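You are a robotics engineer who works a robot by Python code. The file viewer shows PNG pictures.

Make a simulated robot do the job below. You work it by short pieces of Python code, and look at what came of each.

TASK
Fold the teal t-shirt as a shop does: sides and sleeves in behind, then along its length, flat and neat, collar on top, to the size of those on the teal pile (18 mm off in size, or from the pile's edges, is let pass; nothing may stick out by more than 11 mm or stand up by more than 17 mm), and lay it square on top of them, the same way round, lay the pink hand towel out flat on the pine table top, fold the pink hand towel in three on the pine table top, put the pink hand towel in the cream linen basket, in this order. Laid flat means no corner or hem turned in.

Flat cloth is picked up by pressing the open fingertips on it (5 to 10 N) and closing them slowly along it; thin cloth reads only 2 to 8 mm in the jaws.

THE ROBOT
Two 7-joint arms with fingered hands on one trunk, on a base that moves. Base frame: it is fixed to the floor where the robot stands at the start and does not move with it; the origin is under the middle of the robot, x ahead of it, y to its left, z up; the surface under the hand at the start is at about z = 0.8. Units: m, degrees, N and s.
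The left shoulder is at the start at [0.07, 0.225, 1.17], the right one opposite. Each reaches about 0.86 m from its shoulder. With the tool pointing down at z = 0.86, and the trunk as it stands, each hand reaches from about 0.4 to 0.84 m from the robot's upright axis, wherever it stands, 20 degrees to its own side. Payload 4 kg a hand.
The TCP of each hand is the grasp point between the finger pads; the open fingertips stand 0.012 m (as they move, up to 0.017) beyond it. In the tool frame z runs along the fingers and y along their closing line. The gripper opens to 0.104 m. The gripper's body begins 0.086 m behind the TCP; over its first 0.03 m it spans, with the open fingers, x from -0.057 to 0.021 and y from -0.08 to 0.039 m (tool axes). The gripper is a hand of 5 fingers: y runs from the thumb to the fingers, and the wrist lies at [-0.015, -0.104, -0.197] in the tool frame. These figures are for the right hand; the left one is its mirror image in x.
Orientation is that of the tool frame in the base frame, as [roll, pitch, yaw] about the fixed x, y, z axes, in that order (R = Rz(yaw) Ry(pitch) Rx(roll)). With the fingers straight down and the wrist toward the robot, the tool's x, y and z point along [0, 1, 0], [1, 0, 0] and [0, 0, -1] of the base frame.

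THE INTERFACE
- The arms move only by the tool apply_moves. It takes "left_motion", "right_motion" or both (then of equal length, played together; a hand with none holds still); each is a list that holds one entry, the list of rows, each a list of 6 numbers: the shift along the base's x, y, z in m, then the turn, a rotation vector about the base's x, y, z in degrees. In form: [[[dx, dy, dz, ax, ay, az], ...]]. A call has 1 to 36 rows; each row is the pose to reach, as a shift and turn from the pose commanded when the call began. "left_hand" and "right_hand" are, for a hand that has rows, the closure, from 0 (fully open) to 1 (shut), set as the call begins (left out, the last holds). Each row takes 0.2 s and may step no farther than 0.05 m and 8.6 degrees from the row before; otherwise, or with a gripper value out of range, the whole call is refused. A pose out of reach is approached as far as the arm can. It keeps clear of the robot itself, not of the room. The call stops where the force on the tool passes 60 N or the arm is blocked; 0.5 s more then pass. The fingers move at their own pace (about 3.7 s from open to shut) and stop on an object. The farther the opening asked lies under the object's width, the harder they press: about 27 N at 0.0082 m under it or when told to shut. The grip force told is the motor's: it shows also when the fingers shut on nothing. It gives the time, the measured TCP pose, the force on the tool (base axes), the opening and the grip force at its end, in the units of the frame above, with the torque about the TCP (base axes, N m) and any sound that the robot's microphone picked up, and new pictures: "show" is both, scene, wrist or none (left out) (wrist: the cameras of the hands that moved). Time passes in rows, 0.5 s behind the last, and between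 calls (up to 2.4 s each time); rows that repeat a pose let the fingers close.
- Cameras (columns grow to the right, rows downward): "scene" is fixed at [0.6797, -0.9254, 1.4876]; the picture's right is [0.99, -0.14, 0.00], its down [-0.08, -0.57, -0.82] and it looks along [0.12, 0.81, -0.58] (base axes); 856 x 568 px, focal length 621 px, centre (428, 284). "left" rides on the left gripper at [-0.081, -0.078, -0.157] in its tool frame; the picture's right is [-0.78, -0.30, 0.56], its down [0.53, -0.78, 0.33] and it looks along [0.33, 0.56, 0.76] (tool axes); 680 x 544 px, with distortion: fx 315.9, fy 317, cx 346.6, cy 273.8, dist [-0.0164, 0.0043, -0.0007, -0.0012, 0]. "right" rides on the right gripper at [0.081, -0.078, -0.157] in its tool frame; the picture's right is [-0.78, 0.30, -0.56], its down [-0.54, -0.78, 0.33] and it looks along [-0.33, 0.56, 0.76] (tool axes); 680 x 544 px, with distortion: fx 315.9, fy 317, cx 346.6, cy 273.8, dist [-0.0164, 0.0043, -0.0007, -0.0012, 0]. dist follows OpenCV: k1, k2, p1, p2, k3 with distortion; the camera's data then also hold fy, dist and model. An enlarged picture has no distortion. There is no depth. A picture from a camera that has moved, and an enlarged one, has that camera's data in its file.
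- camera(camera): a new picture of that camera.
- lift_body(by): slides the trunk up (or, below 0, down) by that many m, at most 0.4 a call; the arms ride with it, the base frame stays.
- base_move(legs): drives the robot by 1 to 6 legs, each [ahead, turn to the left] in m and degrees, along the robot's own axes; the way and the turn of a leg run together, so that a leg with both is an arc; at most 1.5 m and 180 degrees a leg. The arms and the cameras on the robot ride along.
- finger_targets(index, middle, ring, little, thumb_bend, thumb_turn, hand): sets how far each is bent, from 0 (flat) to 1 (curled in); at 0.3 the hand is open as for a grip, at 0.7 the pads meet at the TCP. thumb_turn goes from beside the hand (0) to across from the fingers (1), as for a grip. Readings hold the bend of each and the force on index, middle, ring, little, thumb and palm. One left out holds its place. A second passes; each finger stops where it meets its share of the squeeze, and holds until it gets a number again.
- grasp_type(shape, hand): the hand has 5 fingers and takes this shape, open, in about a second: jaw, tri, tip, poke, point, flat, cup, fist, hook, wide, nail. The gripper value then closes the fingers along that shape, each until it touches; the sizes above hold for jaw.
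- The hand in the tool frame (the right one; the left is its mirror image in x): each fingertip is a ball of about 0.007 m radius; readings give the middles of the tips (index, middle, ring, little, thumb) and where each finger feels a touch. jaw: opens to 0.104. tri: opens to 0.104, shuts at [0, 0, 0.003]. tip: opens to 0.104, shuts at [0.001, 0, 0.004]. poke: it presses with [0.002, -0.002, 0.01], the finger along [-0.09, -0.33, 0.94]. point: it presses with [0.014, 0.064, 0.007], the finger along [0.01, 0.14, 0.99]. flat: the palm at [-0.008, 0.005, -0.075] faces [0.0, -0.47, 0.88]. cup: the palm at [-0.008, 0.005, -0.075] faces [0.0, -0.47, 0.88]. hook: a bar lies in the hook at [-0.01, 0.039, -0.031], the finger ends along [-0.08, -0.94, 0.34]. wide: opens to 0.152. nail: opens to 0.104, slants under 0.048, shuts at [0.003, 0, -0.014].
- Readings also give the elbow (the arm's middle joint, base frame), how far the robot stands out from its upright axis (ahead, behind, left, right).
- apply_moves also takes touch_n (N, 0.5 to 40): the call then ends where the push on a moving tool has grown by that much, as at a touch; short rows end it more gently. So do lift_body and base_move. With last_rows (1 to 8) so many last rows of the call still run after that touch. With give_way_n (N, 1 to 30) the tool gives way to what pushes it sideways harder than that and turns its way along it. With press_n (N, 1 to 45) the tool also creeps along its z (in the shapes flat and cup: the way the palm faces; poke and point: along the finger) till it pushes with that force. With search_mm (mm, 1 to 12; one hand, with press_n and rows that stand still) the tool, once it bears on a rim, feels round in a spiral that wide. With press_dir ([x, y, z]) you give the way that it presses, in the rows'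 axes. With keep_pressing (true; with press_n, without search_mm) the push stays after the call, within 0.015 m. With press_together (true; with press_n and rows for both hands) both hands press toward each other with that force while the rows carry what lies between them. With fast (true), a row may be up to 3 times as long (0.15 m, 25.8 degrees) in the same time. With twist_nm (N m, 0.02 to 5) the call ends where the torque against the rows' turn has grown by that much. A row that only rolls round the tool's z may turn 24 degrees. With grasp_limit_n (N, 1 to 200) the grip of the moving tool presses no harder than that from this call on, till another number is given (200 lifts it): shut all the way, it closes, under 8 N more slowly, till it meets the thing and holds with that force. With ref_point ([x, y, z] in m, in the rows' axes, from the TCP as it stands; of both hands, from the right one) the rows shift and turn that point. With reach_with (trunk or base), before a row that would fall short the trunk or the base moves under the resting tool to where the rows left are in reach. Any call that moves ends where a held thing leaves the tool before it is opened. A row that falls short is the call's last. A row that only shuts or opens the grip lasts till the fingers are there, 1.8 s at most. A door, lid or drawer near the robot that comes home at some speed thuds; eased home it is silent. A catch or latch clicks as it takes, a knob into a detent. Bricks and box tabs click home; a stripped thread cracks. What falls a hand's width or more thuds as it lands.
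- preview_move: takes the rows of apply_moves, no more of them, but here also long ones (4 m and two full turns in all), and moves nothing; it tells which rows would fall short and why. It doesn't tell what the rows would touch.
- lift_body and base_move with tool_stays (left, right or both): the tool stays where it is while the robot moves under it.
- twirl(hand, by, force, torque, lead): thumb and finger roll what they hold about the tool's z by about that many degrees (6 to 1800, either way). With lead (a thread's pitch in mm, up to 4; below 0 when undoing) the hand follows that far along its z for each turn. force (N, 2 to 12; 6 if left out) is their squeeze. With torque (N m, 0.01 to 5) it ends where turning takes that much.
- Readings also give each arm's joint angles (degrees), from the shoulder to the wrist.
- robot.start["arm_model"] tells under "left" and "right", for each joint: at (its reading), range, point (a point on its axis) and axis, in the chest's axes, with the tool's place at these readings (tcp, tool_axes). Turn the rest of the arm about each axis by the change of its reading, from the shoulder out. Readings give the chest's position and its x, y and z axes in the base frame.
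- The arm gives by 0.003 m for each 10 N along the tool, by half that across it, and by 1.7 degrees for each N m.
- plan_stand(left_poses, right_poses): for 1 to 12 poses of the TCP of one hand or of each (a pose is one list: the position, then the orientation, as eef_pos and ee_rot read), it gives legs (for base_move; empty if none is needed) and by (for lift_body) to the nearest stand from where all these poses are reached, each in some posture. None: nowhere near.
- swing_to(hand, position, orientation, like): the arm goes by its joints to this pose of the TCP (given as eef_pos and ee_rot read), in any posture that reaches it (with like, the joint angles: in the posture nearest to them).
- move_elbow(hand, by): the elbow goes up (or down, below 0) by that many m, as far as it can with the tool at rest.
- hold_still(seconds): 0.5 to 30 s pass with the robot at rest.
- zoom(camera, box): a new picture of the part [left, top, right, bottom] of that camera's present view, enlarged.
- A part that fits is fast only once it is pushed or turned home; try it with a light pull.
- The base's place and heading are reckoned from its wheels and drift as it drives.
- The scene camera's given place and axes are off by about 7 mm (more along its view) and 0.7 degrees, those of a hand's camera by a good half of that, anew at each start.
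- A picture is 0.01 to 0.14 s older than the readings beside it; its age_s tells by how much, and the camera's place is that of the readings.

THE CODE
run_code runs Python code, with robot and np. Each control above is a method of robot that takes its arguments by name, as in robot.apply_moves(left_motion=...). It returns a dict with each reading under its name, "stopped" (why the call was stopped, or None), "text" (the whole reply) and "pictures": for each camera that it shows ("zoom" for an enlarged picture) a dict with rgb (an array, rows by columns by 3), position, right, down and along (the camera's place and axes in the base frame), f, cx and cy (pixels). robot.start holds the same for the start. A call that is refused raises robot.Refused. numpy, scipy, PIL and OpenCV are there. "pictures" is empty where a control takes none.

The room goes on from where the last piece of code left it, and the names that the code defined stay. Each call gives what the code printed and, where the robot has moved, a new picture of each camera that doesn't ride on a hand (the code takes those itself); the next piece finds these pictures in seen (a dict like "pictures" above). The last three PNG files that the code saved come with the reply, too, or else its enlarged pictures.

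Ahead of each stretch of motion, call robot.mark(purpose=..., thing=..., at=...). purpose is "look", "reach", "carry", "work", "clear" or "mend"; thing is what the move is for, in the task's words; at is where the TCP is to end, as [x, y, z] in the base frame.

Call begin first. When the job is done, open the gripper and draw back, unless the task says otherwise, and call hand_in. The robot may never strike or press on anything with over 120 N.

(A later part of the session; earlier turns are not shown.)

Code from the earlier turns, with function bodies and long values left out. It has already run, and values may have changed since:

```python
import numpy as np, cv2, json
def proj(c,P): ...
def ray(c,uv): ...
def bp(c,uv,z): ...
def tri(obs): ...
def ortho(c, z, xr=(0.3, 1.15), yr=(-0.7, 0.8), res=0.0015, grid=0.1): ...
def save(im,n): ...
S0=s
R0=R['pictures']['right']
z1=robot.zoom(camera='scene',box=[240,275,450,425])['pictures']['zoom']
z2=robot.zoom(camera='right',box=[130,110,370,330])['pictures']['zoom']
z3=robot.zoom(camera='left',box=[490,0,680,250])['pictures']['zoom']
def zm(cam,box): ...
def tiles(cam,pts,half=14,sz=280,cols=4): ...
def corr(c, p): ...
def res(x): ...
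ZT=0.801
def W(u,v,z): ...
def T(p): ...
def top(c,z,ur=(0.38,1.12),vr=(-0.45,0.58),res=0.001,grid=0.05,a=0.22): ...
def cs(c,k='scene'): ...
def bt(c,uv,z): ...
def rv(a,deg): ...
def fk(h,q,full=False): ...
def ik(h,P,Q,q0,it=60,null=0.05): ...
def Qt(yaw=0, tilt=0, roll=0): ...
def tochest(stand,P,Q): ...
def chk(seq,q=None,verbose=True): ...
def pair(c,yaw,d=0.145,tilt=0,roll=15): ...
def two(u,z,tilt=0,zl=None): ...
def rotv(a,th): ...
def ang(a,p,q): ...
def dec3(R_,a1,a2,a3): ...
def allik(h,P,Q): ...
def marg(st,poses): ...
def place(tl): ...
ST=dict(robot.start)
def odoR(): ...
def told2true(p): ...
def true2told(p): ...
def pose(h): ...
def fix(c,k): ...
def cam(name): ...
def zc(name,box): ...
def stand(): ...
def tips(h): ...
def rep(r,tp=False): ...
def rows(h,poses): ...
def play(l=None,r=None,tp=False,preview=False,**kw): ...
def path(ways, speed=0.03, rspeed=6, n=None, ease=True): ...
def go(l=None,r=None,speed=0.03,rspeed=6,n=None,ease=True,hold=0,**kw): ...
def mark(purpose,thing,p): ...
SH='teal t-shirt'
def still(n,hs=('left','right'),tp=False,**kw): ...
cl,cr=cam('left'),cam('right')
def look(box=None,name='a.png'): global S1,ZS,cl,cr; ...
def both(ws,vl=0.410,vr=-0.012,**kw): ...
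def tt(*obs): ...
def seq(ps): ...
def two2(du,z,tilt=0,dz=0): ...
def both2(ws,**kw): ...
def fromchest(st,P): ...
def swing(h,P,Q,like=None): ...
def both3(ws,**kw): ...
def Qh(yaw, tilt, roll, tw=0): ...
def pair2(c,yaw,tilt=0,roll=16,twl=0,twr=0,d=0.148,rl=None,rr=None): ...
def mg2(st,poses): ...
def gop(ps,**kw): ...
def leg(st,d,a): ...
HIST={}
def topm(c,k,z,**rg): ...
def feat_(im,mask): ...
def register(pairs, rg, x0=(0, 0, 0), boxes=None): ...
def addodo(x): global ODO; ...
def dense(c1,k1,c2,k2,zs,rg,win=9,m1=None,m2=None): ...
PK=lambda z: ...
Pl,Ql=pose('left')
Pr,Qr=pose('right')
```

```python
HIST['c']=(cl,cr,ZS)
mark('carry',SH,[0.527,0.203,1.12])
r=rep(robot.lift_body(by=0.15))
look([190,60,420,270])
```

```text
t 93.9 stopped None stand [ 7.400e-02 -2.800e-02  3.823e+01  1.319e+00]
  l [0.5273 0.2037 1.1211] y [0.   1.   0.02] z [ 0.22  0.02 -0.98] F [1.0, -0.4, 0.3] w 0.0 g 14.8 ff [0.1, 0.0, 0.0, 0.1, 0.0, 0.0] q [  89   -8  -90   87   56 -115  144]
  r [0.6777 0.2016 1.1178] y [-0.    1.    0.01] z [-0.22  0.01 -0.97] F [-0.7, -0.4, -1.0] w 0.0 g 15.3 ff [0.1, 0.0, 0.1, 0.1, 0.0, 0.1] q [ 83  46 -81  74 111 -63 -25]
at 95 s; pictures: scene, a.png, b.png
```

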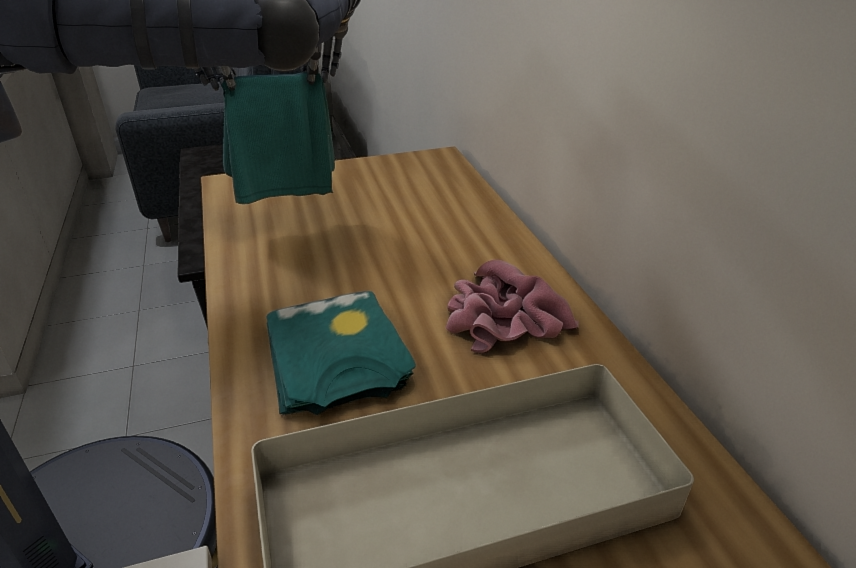

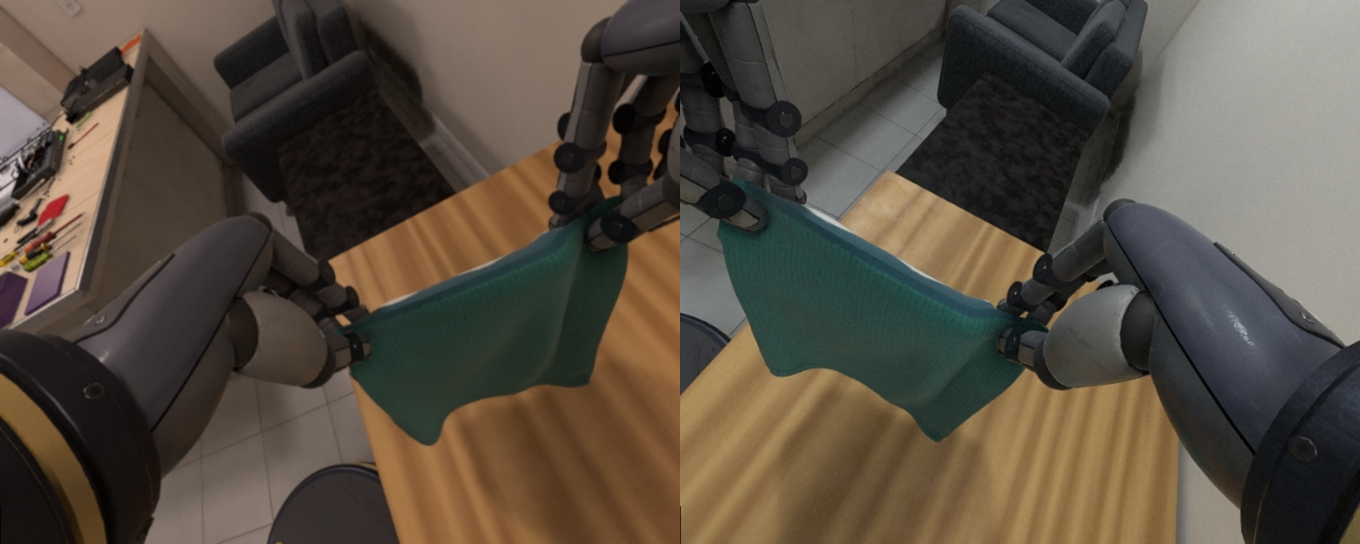

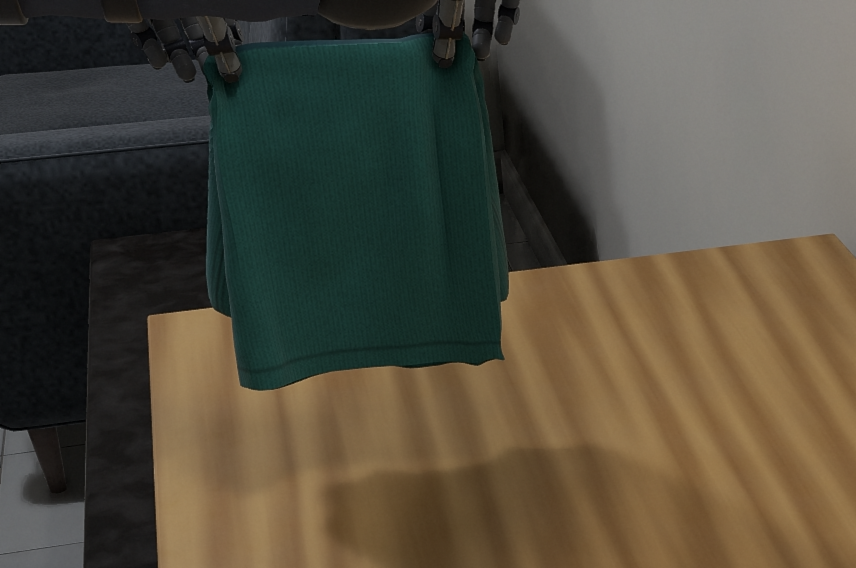

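```python
HIST['d']=(cl,cr,ZS)
st=stand()
def rel(st,rad,bear,z): a=np.radians(st[2]+bear); return [st[0]+rad*np.cos(a),st[1]+rad*np.sin(a),z]
ps=[pair2(rel(st,0.576-0.02*f,-14.6+2*f,1.12+0.02*f),90-100*f,0,roll=13,d=0.151) for f in np.linspace(0,1,9)[1:]]
o=gop(ps,rspeed=4.5,preview=True)
if 'every row' in o['text']:
    mark('carry',SH,ps[-1]['left'][0])
    r=gop(ps,rspeed=4.5)
    print(ST['left_elbow'],ST['right_elbow'])
    look([170,10,420,240])
```

```text
every row is in reach
left fingertips at the last pose, as now bent (base frame): [[0.542, 0.369, 1.138], [0.538, 0.387, 1.134], [0.535, 0.405, 1.135], [0.537, 0.421, 1.143], [0.524, 0.376, 1.137]]
right fingertips at the last pose, as now bent (base frame): [[0.539, 0.237, 1.138], [0.544, 0.217, 1.136], [0.535, 0.2, 1.135], [0.536, 0.183, 1.143], [0.524, 0.229, 1.137]]
t 100.0 stopped None stand [ 7.400e-02 -2.800e-02  3.823e+01  1.320e+00]
  l [0.5886 0.286  1.1408] y [ 0.98 -0.17 -0.  ] z [-0.04 -0.22 -0.97] F [0.8, 1.5, 0.8] w 0.0 g 15.3 ff [0.0, 0.0, 0.0, 0.0, 0.1, 0.0] q [ 87  15 -83  74  91 -56  12]
  r [0.5625 0.1381 1.1416] y [ 0.98 -0.17  0.01] z [ 0.04  0.22 -0.97] F [-0.1, 0.7, -1.6] w 0.0 g 14.9 ff [0.0, 0.0, 0.0, 0.0, 0.0, 0.0] q [  92   44  -90  128   56 -106  132]
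  > left joints allow a turn about the tool's z of: [60.0, -110.0]
  > right joints allow a turn about the tool's z of: [40.0, -290.0]
[0.124, 0.472, 1.306] [0.619, -0.074, 1.329]
at 101 s; pictures: scene, a.png, b.png
```

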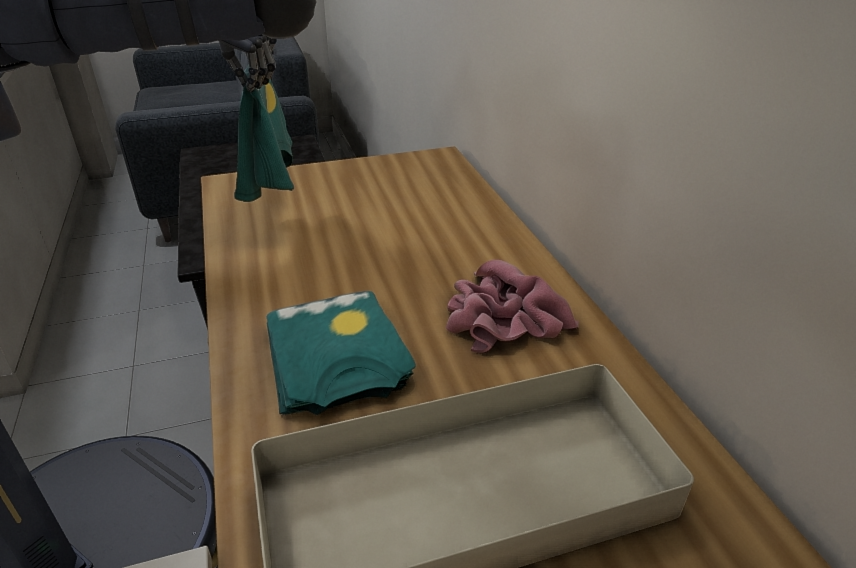

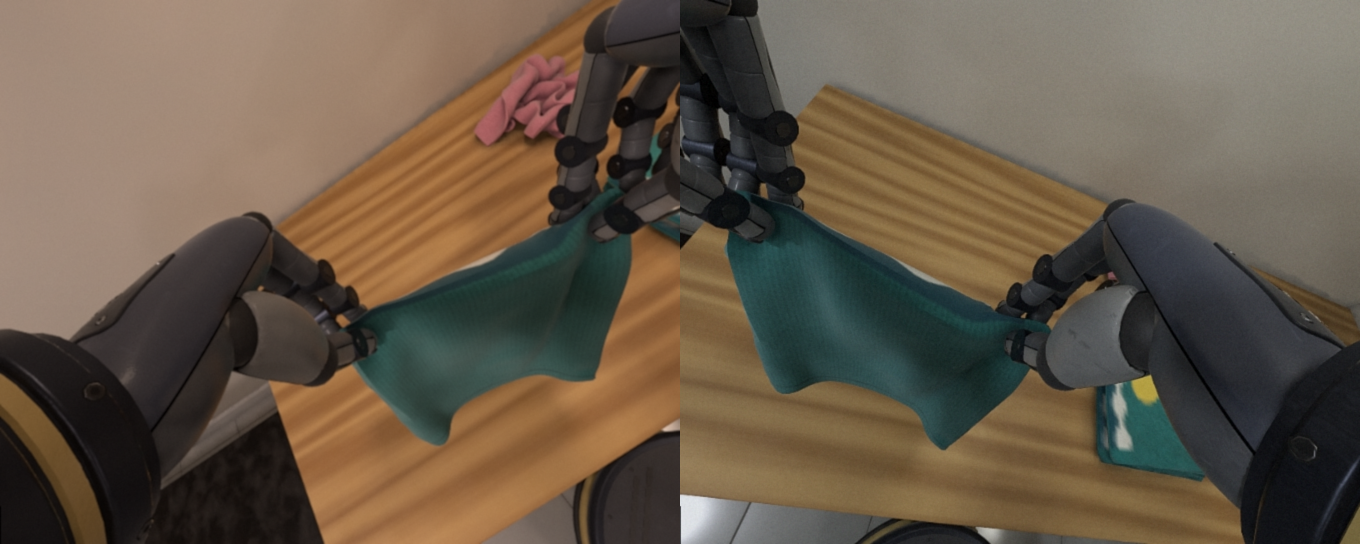

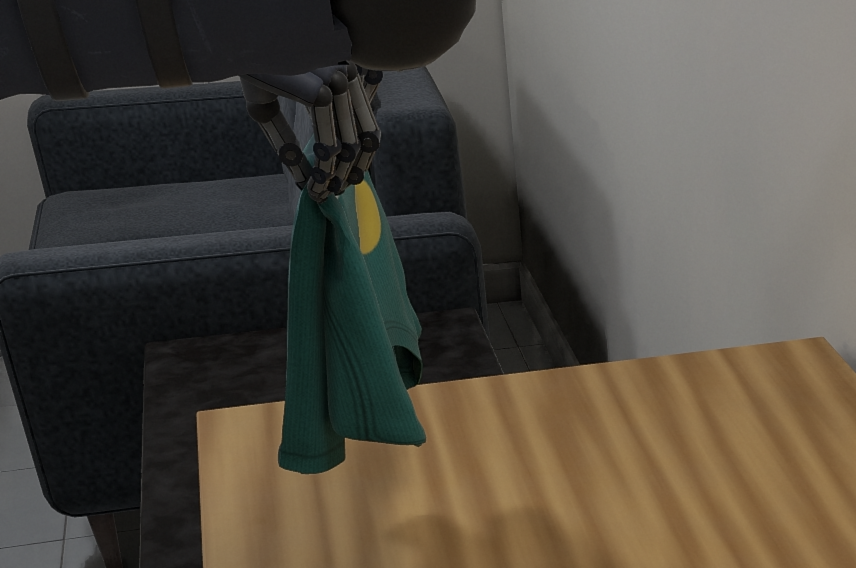

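```python
HIST['e']=(cl,cr,ZS)
st1=leg(leg(stand(),0.165,0),0,-76); print(st1)
for zc_ in (1.32,1.27):
  s2=st1[:3]+(zc_,)
  print([[mg2(s2,pair2([0.618,vv,z],-90,t,roll=13,d=0.151,twr=tw)) for vv,z,t in ((-0.39,1.06,15),(-0.25,0.97,15),(-0.14,0.865,20))] for tw in (0,10,20)])
mark('carry',SH,[0.69,-0.36,1.14])
r=rep(robot.base_move(legs=[[0.165,0],[0,-76]]))
look([200,60,520,400])
```

```text
(np.float64(0.20388073898812992), np.float64(0.074477171310548), np.float64(-37.76952654386158), 1.3205)
[[[37, 19], [59, 13], [61, 12]], [[37, 21], [59, 18], [61, 15]], [[37, 24], [59, 21], [61, 19]]]
[[[38, 21], [57, 9], [54, 9]], [[38, 22], [57, 14], [54, 13]], [[38, 23], [57, 17], [54, 17]]]
t 105.3 stopped None stand [  0.205   0.07  -38.87    1.32 ]
  l [ 0.6189 -0.364   1.1409] y [ 0.04 -1.   -0.01] z [-0.23 -0.   -0.97] F [0.1, -0.6, 0.6] w 0.0 g 14.6 ff [0.0, 0.0, 0.0, 0.1, 0.0, 0.1] q [ 87  15 -83  73  91 -57  12]
  r [ 0.4686 -0.37    1.1409] y [ 0.04 -1.    0.  ] z [ 0.22  0.01 -0.97] F [-0.2, -1.1, -0.3] w 0.0 g 14.9 ff [0.0, 0.1, 0.0, 0.0, 0.0, 0.0] q [  92   44  -90  128   56 -106  132]
at 106 s; pictures: scene, a.png, b.png
```

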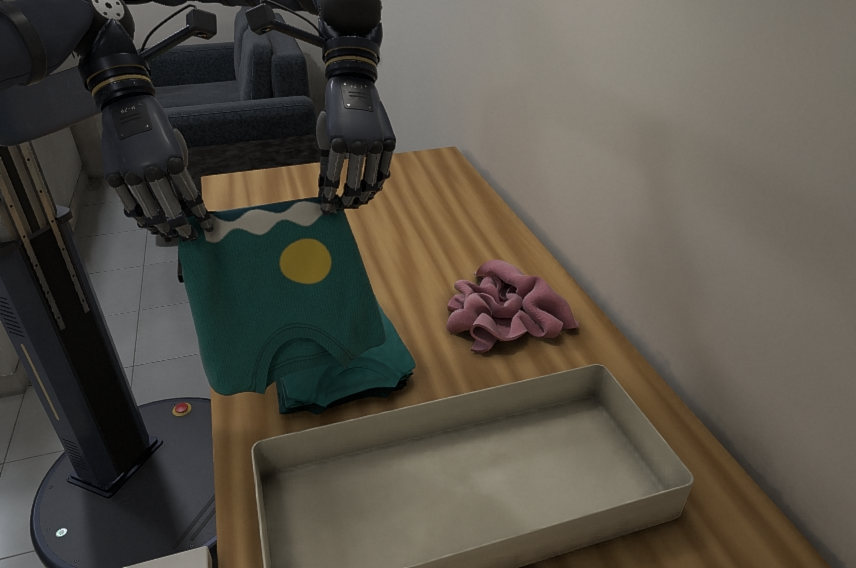

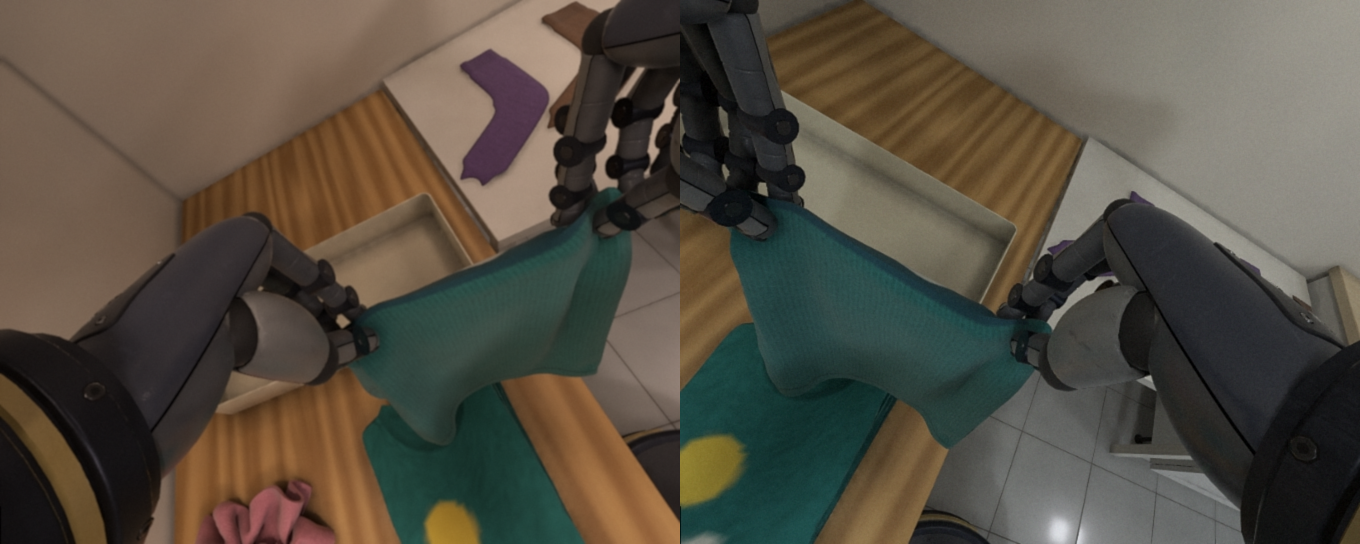

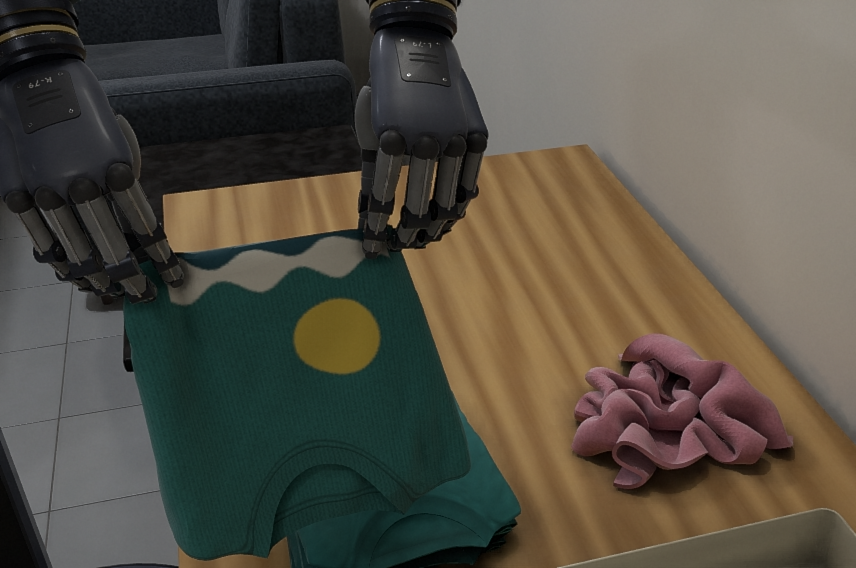

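```python
HIST['f']=(cl,cr,ZS)
rg=dict(ur=(0.38,0.80),vr=(-0.72,-0.10),res=0.001,grid=0.05)
ref=cs(R0,'right'); refS=cs(S0)
o=[np.hstack([cv2.addWeighted(top(rf,z,**rg),0.5,top(c,z,**rg),0.5,0) for c in (cl,cr)]) for rf,z in ((ref,0.837),(refS,0.871))]
save(np.vstack(o),'a.png')
def suncen(c,z=0.8371,rg=dict(ur=(0.58,0.72),vr=(-0.28,-0.15),res=0.0005)):
    im=top(c,z,grid=0,**rg).astype(int); m=((im[...,0]>im[...,2]*1.8)&(im[...,1]>im[...,2]*1.5)&(im[...,0]>90)&(im[...,1]>0.7*im[...,0])).astype(np.uint8)
    n,lab,stt,cen=cv2.connectedComponentsWithStats(m); i=1+np.argmax(stt[1:,4]); x,y,w,h,_=stt[i]
    return np.round([rg['ur'][1]-y*rg['res'],rg['ur'][1]-(y+h)*rg['res'],rg['vr'][1]-x*rg['res'],rg['vr'][1]-(x+w)*rg['res']],4)
for n,c in (('z1',cs(z1)),('z2',cs(z2,'right')),('z3',cs(z3,'left')),('cl',cl),('cr',cr)): print(n,suncen(c))
print('edge',[bt(cl,p,ZT) for p in [(385,90),(490,246),(590,385),(675,510)]],[bt(cr,p,ZT) for p in [(403,142),(350,258),(268,452),(232,535)]])
```

```text
z1 [ 0.6785  0.62   -0.1785 -0.2405]
z2 [ 0.6815  0.6185 -0.179  -0.24  ]
z3 [ 0.6825  0.6185 -0.1775 -0.24  ]
cl [ 0.686   0.6245 -0.199  -0.2455]
cr [ 0.6845  0.6255 -0.1805 -0.241 ]
edge [array([ 0.4245, -1.122 ,  0.801 ]), array([ 0.4288, -0.5581,  0.801 ]), array([ 0.4225, -0.3114,  0.801 ]), array([ 0.4231, -0.1749,  0.801 ])] [array([ 0.4243, -1.1318,  0.801 ]), array([ 0.4291, -0.678 ,  0.801 ]), array([ 0.4242, -0.3126,  0.801 ]), array([ 0.4238, -0.2171,  0.801 ])]
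at 106 s; pictures: a.png
```

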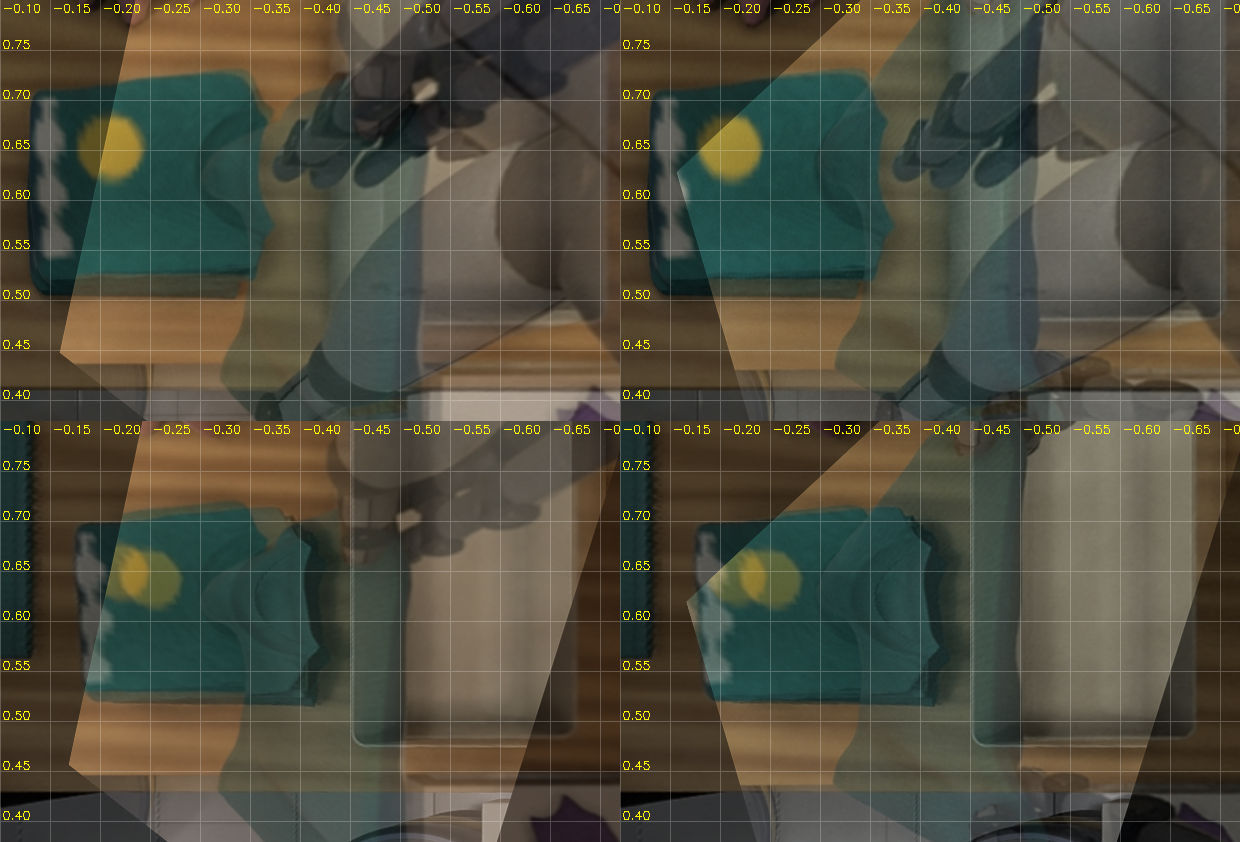

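```python
addodo(np.array([-0.0045,0.002,0]))
look([160,180,420,420])
print(pose('left')[0],pose('right')[0])
tt((cl,(596,375)),(cr,(266,448)))
tt((cl,(436,444)),(cr,(100,394)))
tt((cl,(543,371)),(cr,(238,406)))
tt((cl,(462,405)),(cr,(150,377)))
zE_=HIST['e'][2]
# edge-on view: points in the plane near the right hand
Pc=np.array([0.5625,0.138,1.14]); nrm=rv([0,0,1],-10)@np.array([0,1,0.])
def onplane(c,uv,P,n):
    d=T(ray(c,uv)); o=T(c['position']); return o+d*((P-o)@n)/(d@n)
for nm,uv,off in (('hem near',(283,466),-0.02),('hem in',(343,462),-0.01),('flap in',(345,435),-0.035),('shoulder',(422,445),-0.04),('collar',(420,380),0.03)):
    p=onplane(zE_,uv,Pc+off*nrm,nrm); print(nm,np.round(rv([0,0,1],10)@(p-Pc),3))
```

```text
ODO [-0.00486309  0.00195261  0.21047346]
[ 0.61440647 -0.36195069  1.1409    ] [ 0.4640667  -0.36801329  1.1409    ]
[ 0.4434 -0.309   0.9218] [[0.6, 0.8], [0.3, -0.9]]
[ 0.6236 -0.2966  0.8864] [[2.0, 3.4], [2.0, -3.9]]
[ 0.4912 -0.3285  0.9494] [[-1.0, -1.7], [-0.9, 1.7]]
[ 0.5768 -0.3213  0.9566] [[0.6, 1.0], [0.6, -1.1]]
hem near [-0.057 -0.02  -0.217]
hem in [-0.012 -0.01  -0.222]
flap in [-0.004 -0.035 -0.186]
shoulder [ 0.054 -0.04  -0.196]
collar [ 0.052  0.03  -0.172]
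at 107 s; pictures: a.png, b.png
```

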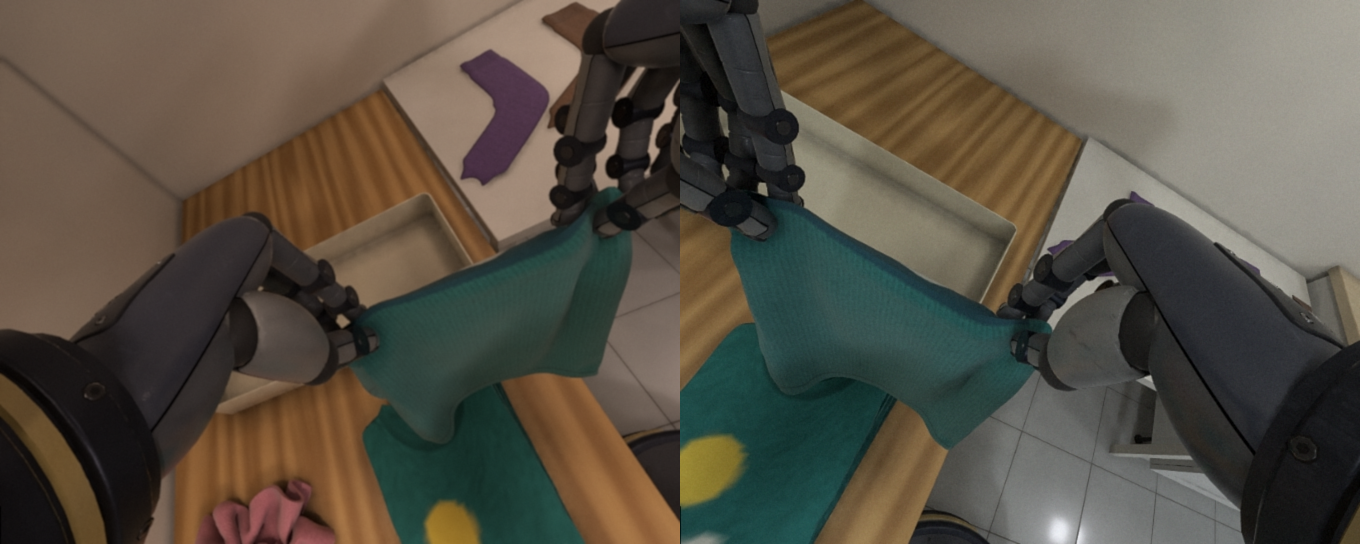

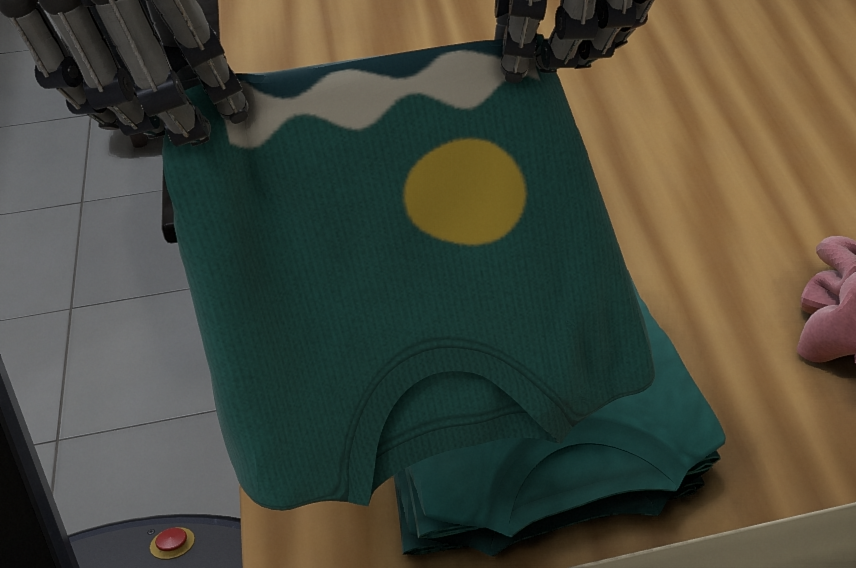

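```python
def inframe(c,Pl,Pr):
    # camera in the frame of the hand pair: origin between the hands, y toward the left hand, z up
    Pl,Pr=np.array(Pl),np.array(Pr); y=Pl-Pr; y[2]=0; y/=np.linalg.norm(y); M=np.stack([np.cross(y,[0,0,1]),y,[0,0,1]],1); o=(Pl+Pr)/2
    d=dict(c); d['position']=(T(c['position'])-o)@M
    for n in('right','down','along'): d[n]=T(c[n])@M
    return d
cd=inframe(HIST['d'][2],[0.5273,0.2037,1.1211],[0.6777,0.2016,1.1178])
ce=inframe(HIST['e'][2],[0.5886,0.286,1.1408],[0.5625,0.1381,1.1416])
cf=inframe(ZS,pose('left')[0],pose('right')[0])
for nm,obs in (('shF',[(ce,(424,441)),(cf,(258,503)),(cd,(508,295))]),('shN',[(cf,(652,383)),(cd,(213,310))]),('sun',[(ce,(366,215)),(cf,(465,192))]),('hemF',[(ce,(281,465)),(cd,(503,359))])):
    P,e=tri(obs); print(nm,np.round(P,4),e)
def onp(c,uv,x):
    d=ray(c,uv); return np.round(c['position']+d*(x-c['position'][0])/d[0],4)
print([onp(cf,uv,x) for uv,x in (((165,145),0),((560,70),0),((208,360),0.035),((612,220),0.03),((245,490),0.055),((654,370),0.05),((368,503),0.055),((562,441),0.055))])
```

```text
shF [ 0.0493 -0.1016 -0.208 ] [array([-5.6,  9.3]), array([-17.2,   4.4]), array([-16.3,  -7.2])]
shN [ 0.0411  0.1192 -0.195 ] [array([-7.5,  2.8]), array([-6.1, -0.7])]
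sun [ 0.0177  0.0364 -0.0637] [array([-1. , -1.4]), array([-0.1,  2.5])]
hemF [-0.0591 -0.0916 -0.2188] [array([ 0.3, -0.7]), array([0.4, 0.6])]
[array([ 0.    , -0.0973, -0.0181]), array([ 0.    ,  0.0936, -0.0118]), array([ 0.035 , -0.1   , -0.1209]), array([ 0.03  ,  0.1087, -0.0876]), array([ 0.055 , -0.097 , -0.1918]), array([ 0.05  ,  0.1227, -0.1774]), array([ 0.055 , -0.0391, -0.2204]), array([ 0.055 ,  0.0675, -0.2087])]
at 107 s; pictures: none, as the robot has not moved
```

```python
UC=lambda v: 0.617+(-0.14-v)*0.012
LAY=[(-0.525,1.13,20,0),(-0.525,1.06,25,0),(-0.43,1.04,25,3),(-0.335,0.99,22,8),(-0.26,0.93,20,12),(-0.20,0.89,20,15),(-0.14,0.865,20,15)]
def lay(w,yaw=-89.3,du=0): return [pair2([UC(v)+du,v,z],yaw,t,roll=13,d=0.151,twr=tw) for v,z,t,tw in w]
st=stand(); print(st)
for hd in (st[2],-46,-52,-58):
  for zc_ in (1.32,1.26):
    print(round(hd),zc_,[mg2((st[0],st[1],hd,zc_),p) for p in lay(LAY)])
for d_ in (0.04,0.07):
  s2=leg(st,d_,-8); print(np.round(s2,2),[mg2(s2,p) for p in lay(LAY)])
```

```text
(np.float64(0.20013722008397694), np.float64(0.07224934866908367), np.float64(-38.869526543861575), 1.3205)
-39 1.32 [[-99, 26], [-99, 30], [33, 25], [49, 22], [57, 22], [61, 21], [61, 17]]
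-39 1.26 [[-99, 27], [-99, 26], [36, 19], [52, 19], [60, 18], [55, 17], [51, 15]]
-46 1.32 [[-5, 30], [-99, 29], [46, 24], [60, 21], [60, 21], [58, 19], [56, 15]]
-46 1.26 [[1, 31], [10, 28], [49, 20], [60, 18], [53, 17], [49, 16], [46, 13]]
-52 1.32 [[24, 32], [22, 31], [54, 23], [60, 20], [55, 19], [53, 18], [52, 13]]
-52 1.26 [[25, 33], [29, 31], [59, 23], [54, 18], [47, 16], [45, 15], [42, 11]]
-58 1.32 [[37, 33], [35, 31], [62, 23], [54, 19], [50, 18], [49, 15], [49, 9]]
-58 1.26 [[38, 33], [40, 32], [63, 23], [48, 16], [43, 15], [41, 13], [39, 9]]
[  0.23   0.05 -46.87   1.32] [[34, 28], [32, 27], [54, 22], [54, 20], [50, 21], [49, 20], [48, 15]]
[ 2.500e-01  2.000e-02 -4.687e+01  1.320e+00] [[40, 24], [41, 25], [58, 21], [47, 20], [44, 21], [43, 20], [43, 16]]
at 107 s; pictures: none, as the robot has not moved
```

```python
mark('carry',SH,[0.697,-0.525,1.06])
r=rep(robot.base_move(legs=[[0.04,-8]]))
o=gop(lay(LAY),speed=0.025,preview=True)
if 'every row' in o['text']:
    r=gop(lay(LAY[:2]),speed=0.02,rspeed=4)
    look([200,220,480,520])
```

```text
t 108.4 stopped None stand [ 2.250e-01  4.600e-02 -4.697e+01  1.320e+00]
  l [ 0.581  -0.4417  1.1411] y [-0.1  -0.99 -0.  ] z [-0.23  0.03 -0.97] F [1.1, -0.1, 1.9] w 0.0 g 14.7 ff [0.1, 0.0, 0.1, 0.1, 0.0, 0.0] q [ 87  15 -83  73  91 -57  12]
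  r [ 0.4317 -0.427   1.1408] y [-0.09 -1.    0.  ] z [ 0.22 -0.02 -0.97] F [0.6, -0.5, -0.7] w 0.0003 g 14.7 ff [0.0, 0.0, 0.0, 0.1, 0.1, 0.0] q [  92   44  -90  128   56 -106  132]
right hand would fall short: row 29 (row 29: the arm would meet the robot's body; short by 0.011 m and 0.0 degrees; another posture of the arm reaches the last pose; with reach_with the robot looks for a place from which the rows are in reach)
left fingertips at the last pose, as now bent (base frame): [[0.704, -0.036, 0.865], [0.721, -0.027, 0.86], [0.738, -0.024, 0.859], [0.754, -0.019, 0.868], [0.702, -0.02, 0.86]]
right fingertips at the last pose, as now bent (base frame): [[0.572, -0.054, 0.863], [0.56, -0.07, 0.866], [0.539, -0.068, 0.863], [0.524, -0.073, 0.873], [0.555, -0.05, 0.86]]
at 109 s; pictures: scene
```

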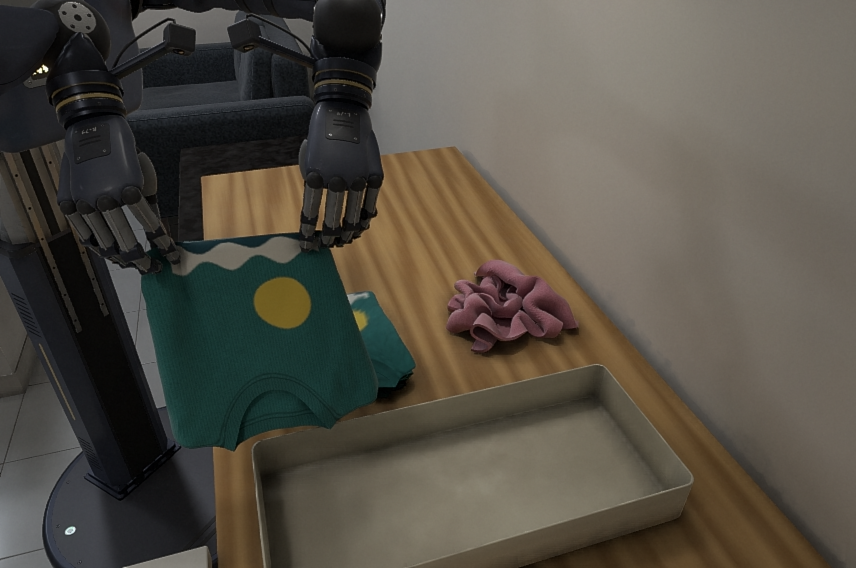

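```python
for tl,tw in ((12,15),(5,15),(12,5),(20,5),(12,25)):
    W2=LAY[:4]+[(-0.26,0.93,(20+tl)/2,tw*0.7),(-0.20,0.89,tl,tw),(-0.14,0.865,tl,tw),(-0.11,0.885,tl,tw)]
    print(tl,tw); o=robot.preview_move(**{h+'_motion':rows(h,w) for h,w in path({h:[p[h] for p in lay(W2)] for h in('left','right')},speed=0.025).items()}); print(o['text'].split('\n')[0][:200])
```

```text
12 15
every row is in reach
5 15
every row is in reach
12 5
right hand would fall short: row 29, 30 (row 29: the arm would meet the robot's body; short by 0.01 m and 0.0 degrees; the last pose is in reach with the trunk moved by -0.45 m; with reach_with the ro
20 5
right hand would fall short: row 27, 28, 29, 30 (row 27: the arm would meet the robot's body; short by 0.014 m and 0.0 degrees; the last pose is in reach with the trunk moved by -0.5 m; with reach_wit
12 25
every row is in reach
at 111 s; pictures: scene
```

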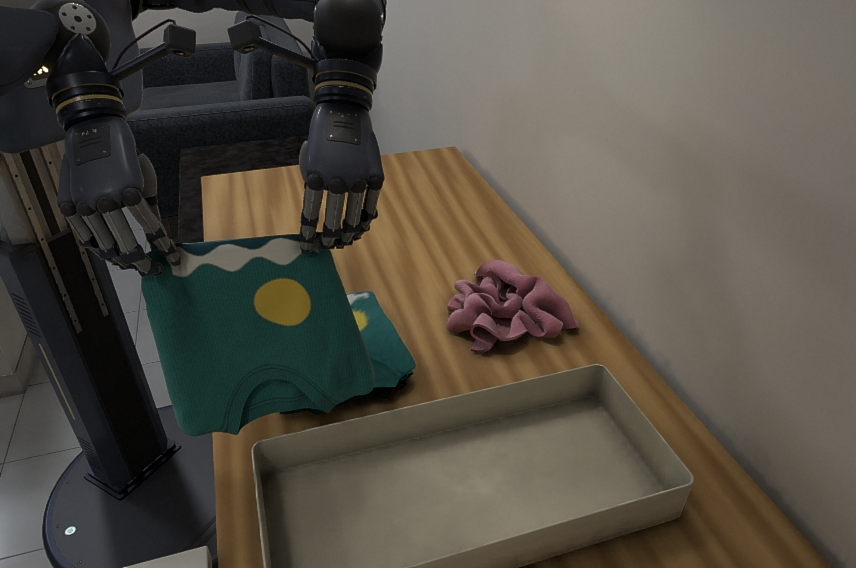

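```python
LAY=LAY[:4]+[(-0.26,0.93,16,11),(-0.20,0.89,13,15),(-0.14,0.865,13,16)]
r=gop(lay([(-0.525,1.125,20,0),(-0.527,1.06,25,0)]),speed=0.02,rspeed=4)
look([200,220,480,520])
```

```text
t 114.1 stopped None stand [ 2.250e-01  4.600e-02 -4.697e+01  1.321e+00]
  l [ 0.6978 -0.5262  1.0602] y [ 0.02 -0.91  0.42] z [-0.22 -0.42 -0.88] F [1.0, -0.4, 1.3] w 0.0 g 14.9 ff [0.0, 0.0, 0.0, 0.0, 0.1, 0.0] q [ 68   9 -67  45 101 -33 -32]
  r [ 0.5467 -0.5284  1.0598] y [ 0.01 -0.91  0.42] z [ 0.23 -0.41 -0.88] F [0.9, -0.4, 0.1] w 0.0003 g 14.6 ff [0.1, 0.0, 0.0, 0.1, 0.1, 0.0] q [  85   28 -107  100   22  -94  126]
  > left joints allow a turn about the tool's z of: [20.0, 0.0]
  > right joints allow a turn about the tool's z of: [70.0, -100.0]
at 115 s; pictures: scene, a.png, b.png
```

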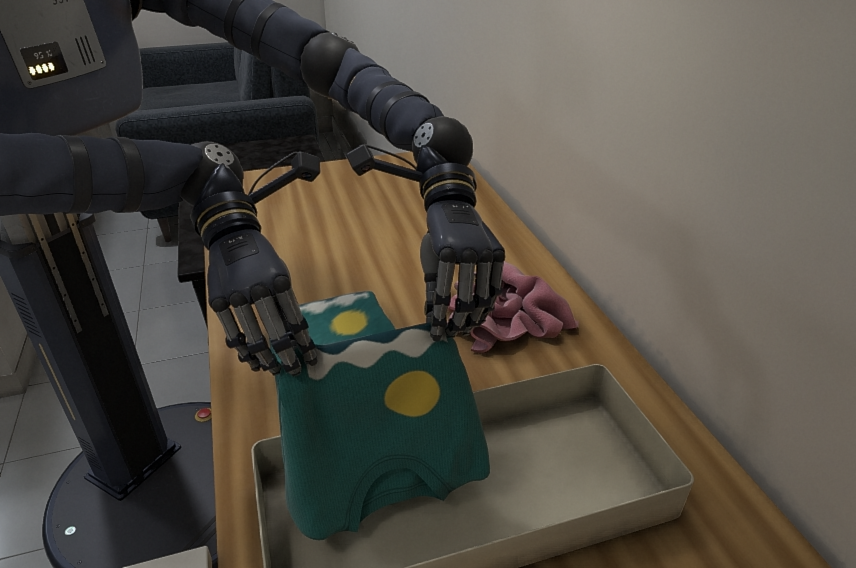

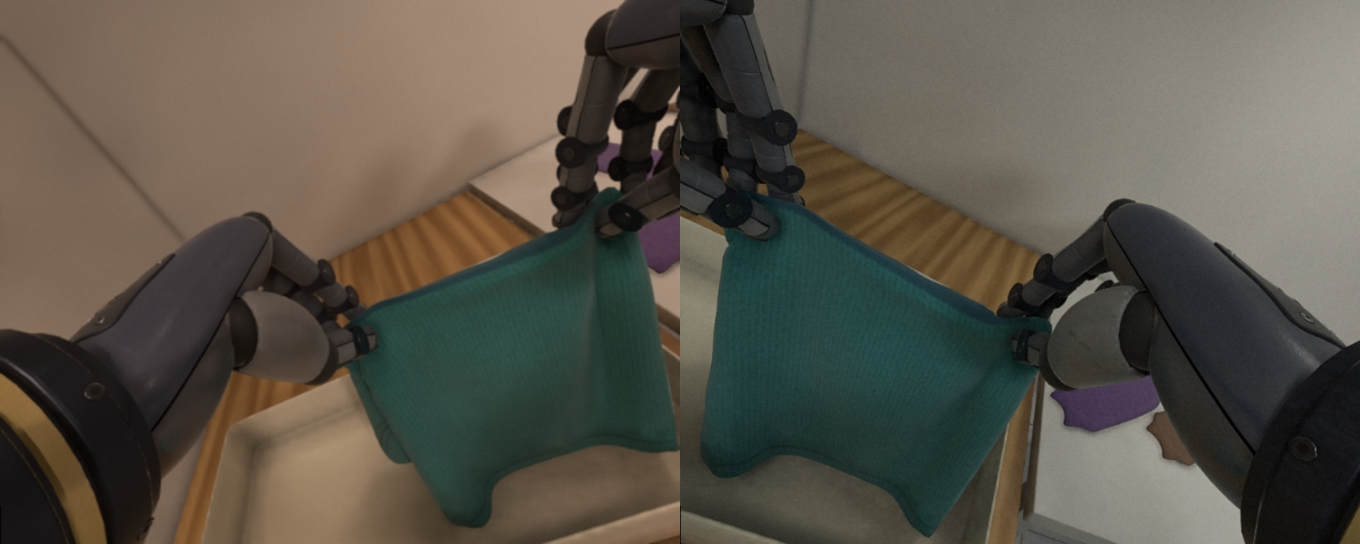

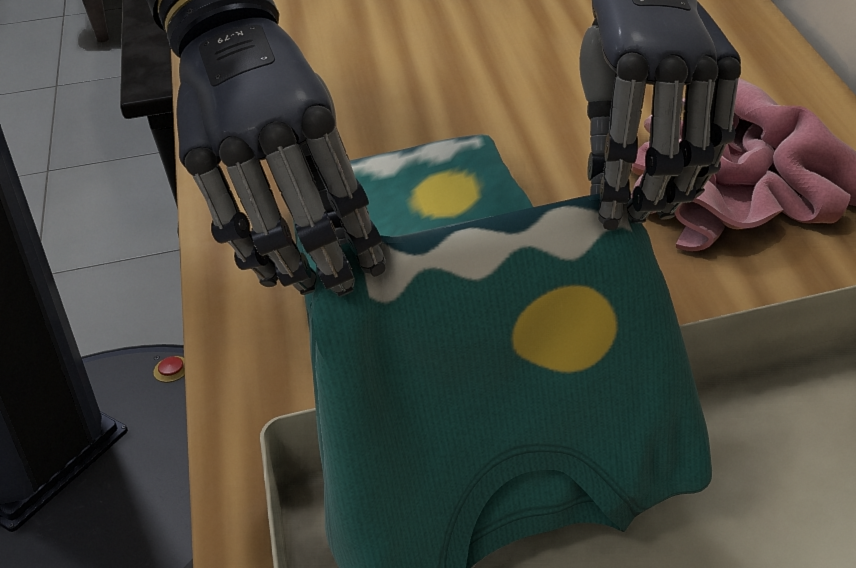

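```python
mark('carry',SH,[0.695,-0.30,0.965])
r=gop(lay([(-0.43,1.04,25,3),(-0.335,0.99,22,8),(-0.30,0.963,19,9)]),speed=0.018,rspeed=4)
look([210,230,470,490])
```

```text
t 118.6 stopped None stand [ 2.250e-01  4.600e-02 -4.697e+01  1.320e+00]
  l [ 0.6939 -0.2987  0.9628] y [ 0.01 -0.95  0.33] z [-0.21 -0.32 -0.92] F [0.6, -1.5, 2.5] w 0.0 g 15.1 ff [0.0, 0.0, 0.0, 0.1, 0.0, 0.0] q [ 55  47 -77  92  89 -22 -13]
  r [ 0.5434 -0.2999  0.9629] y [ 0.16 -0.92  0.36] z [ 0.23 -0.32 -0.92] F [0.3, -0.7, -0.3] w 0.0003 g 15.2 ff [0.1, 0.1, 0.1, 0.1, 0.1, 0.1] q [  70    6 -112  106   19 -114  140]
  > left joints allow a turn about the tool's z of: [0.0, 0.0]
  > right joints allow a turn about the tool's z of: [30.0, -130.0]
at 119 s; pictures: scene, a.png, b.png
```

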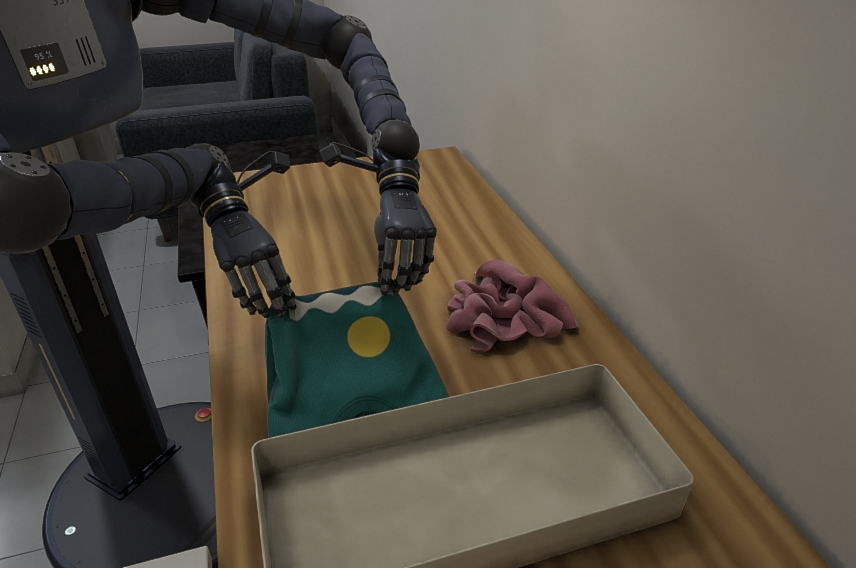

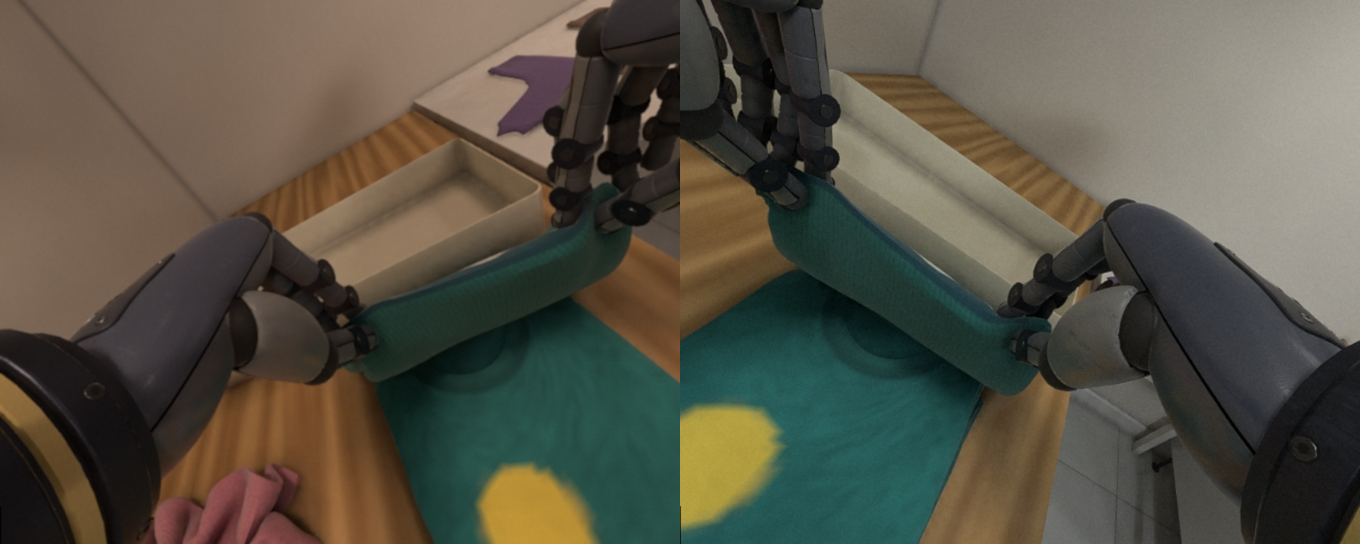

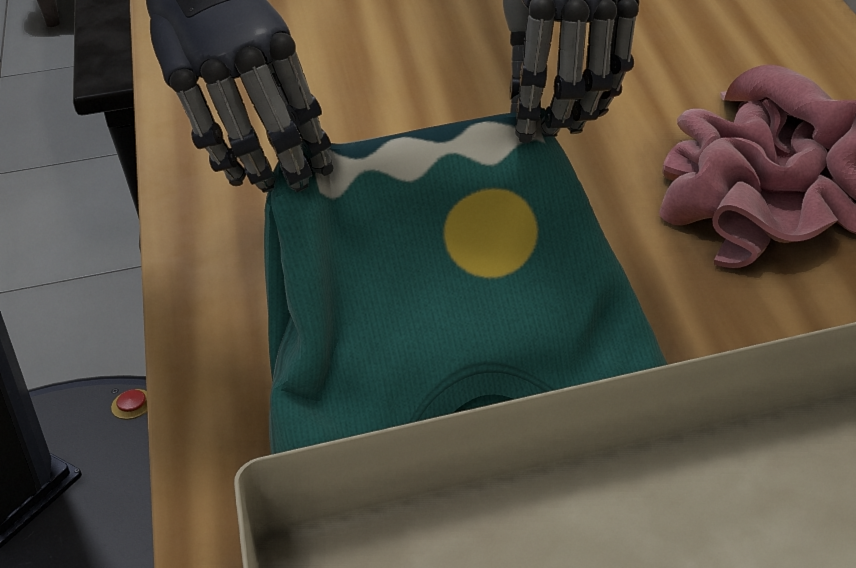

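```python
print('cl',suncen(cl),'cr',suncen(cr),'want [0.681 0.619 -0.179 -0.240]')
mark('carry',SH,[0.692,-0.145,0.868])
r=gop(lay([(-0.255,0.925,16,11),(-0.20,0.89,13,15),(-0.148,0.870,13,16)]),speed=0.015,rspeed=4)
look([230,250,470,450])
pr=dict(ur=(0.46,0.80),vr=(-0.44,-0.08),res=0.0005,grid=0.02)
save(np.hstack([top(ZS,0.85,**pr),top(cl,0.85,**pr)]),'c.png')
```

```text
cl [ 0.679   0.619  -0.1945 -0.243 ] cr [ 0.678   0.62   -0.1835 -0.238 ] want [0.681 0.619 -0.179 -0.240]
t 122.1 stopped None stand [ 2.250e-01  4.600e-02 -4.697e+01  1.321e+00]
  l [ 0.6926 -0.1475  0.8703] y [ 0.01 -0.97  0.23] z [-0.23 -0.22 -0.95] F [1.1, -2.0, 2.1] w 0.0 g 15.2 ff [0.0, 0.0, 0.1, 0.0, 0.0, 0.0] q [ 35  62 -73  97 107 -18 -40]
  r [ 0.5413 -0.1489  0.8701] y [ 0.28 -0.92  0.27] z [ 0.22 -0.22 -0.95] F [0.2, -2.0, 0.6] w 0.0003 g 15.4 ff [0.1, 0.0, 0.1, 0.1, 0.0, 0.0] q [  42   -6 -107   92   -4 -114  128]
  > left joints allow a turn about the tool's z of: [160.0, 0.0]
  > right joints allow a turn about the tool's z of: [10.0, -150.0]
at 122 s; pictures: scene, a.png, b.png, c.png
```

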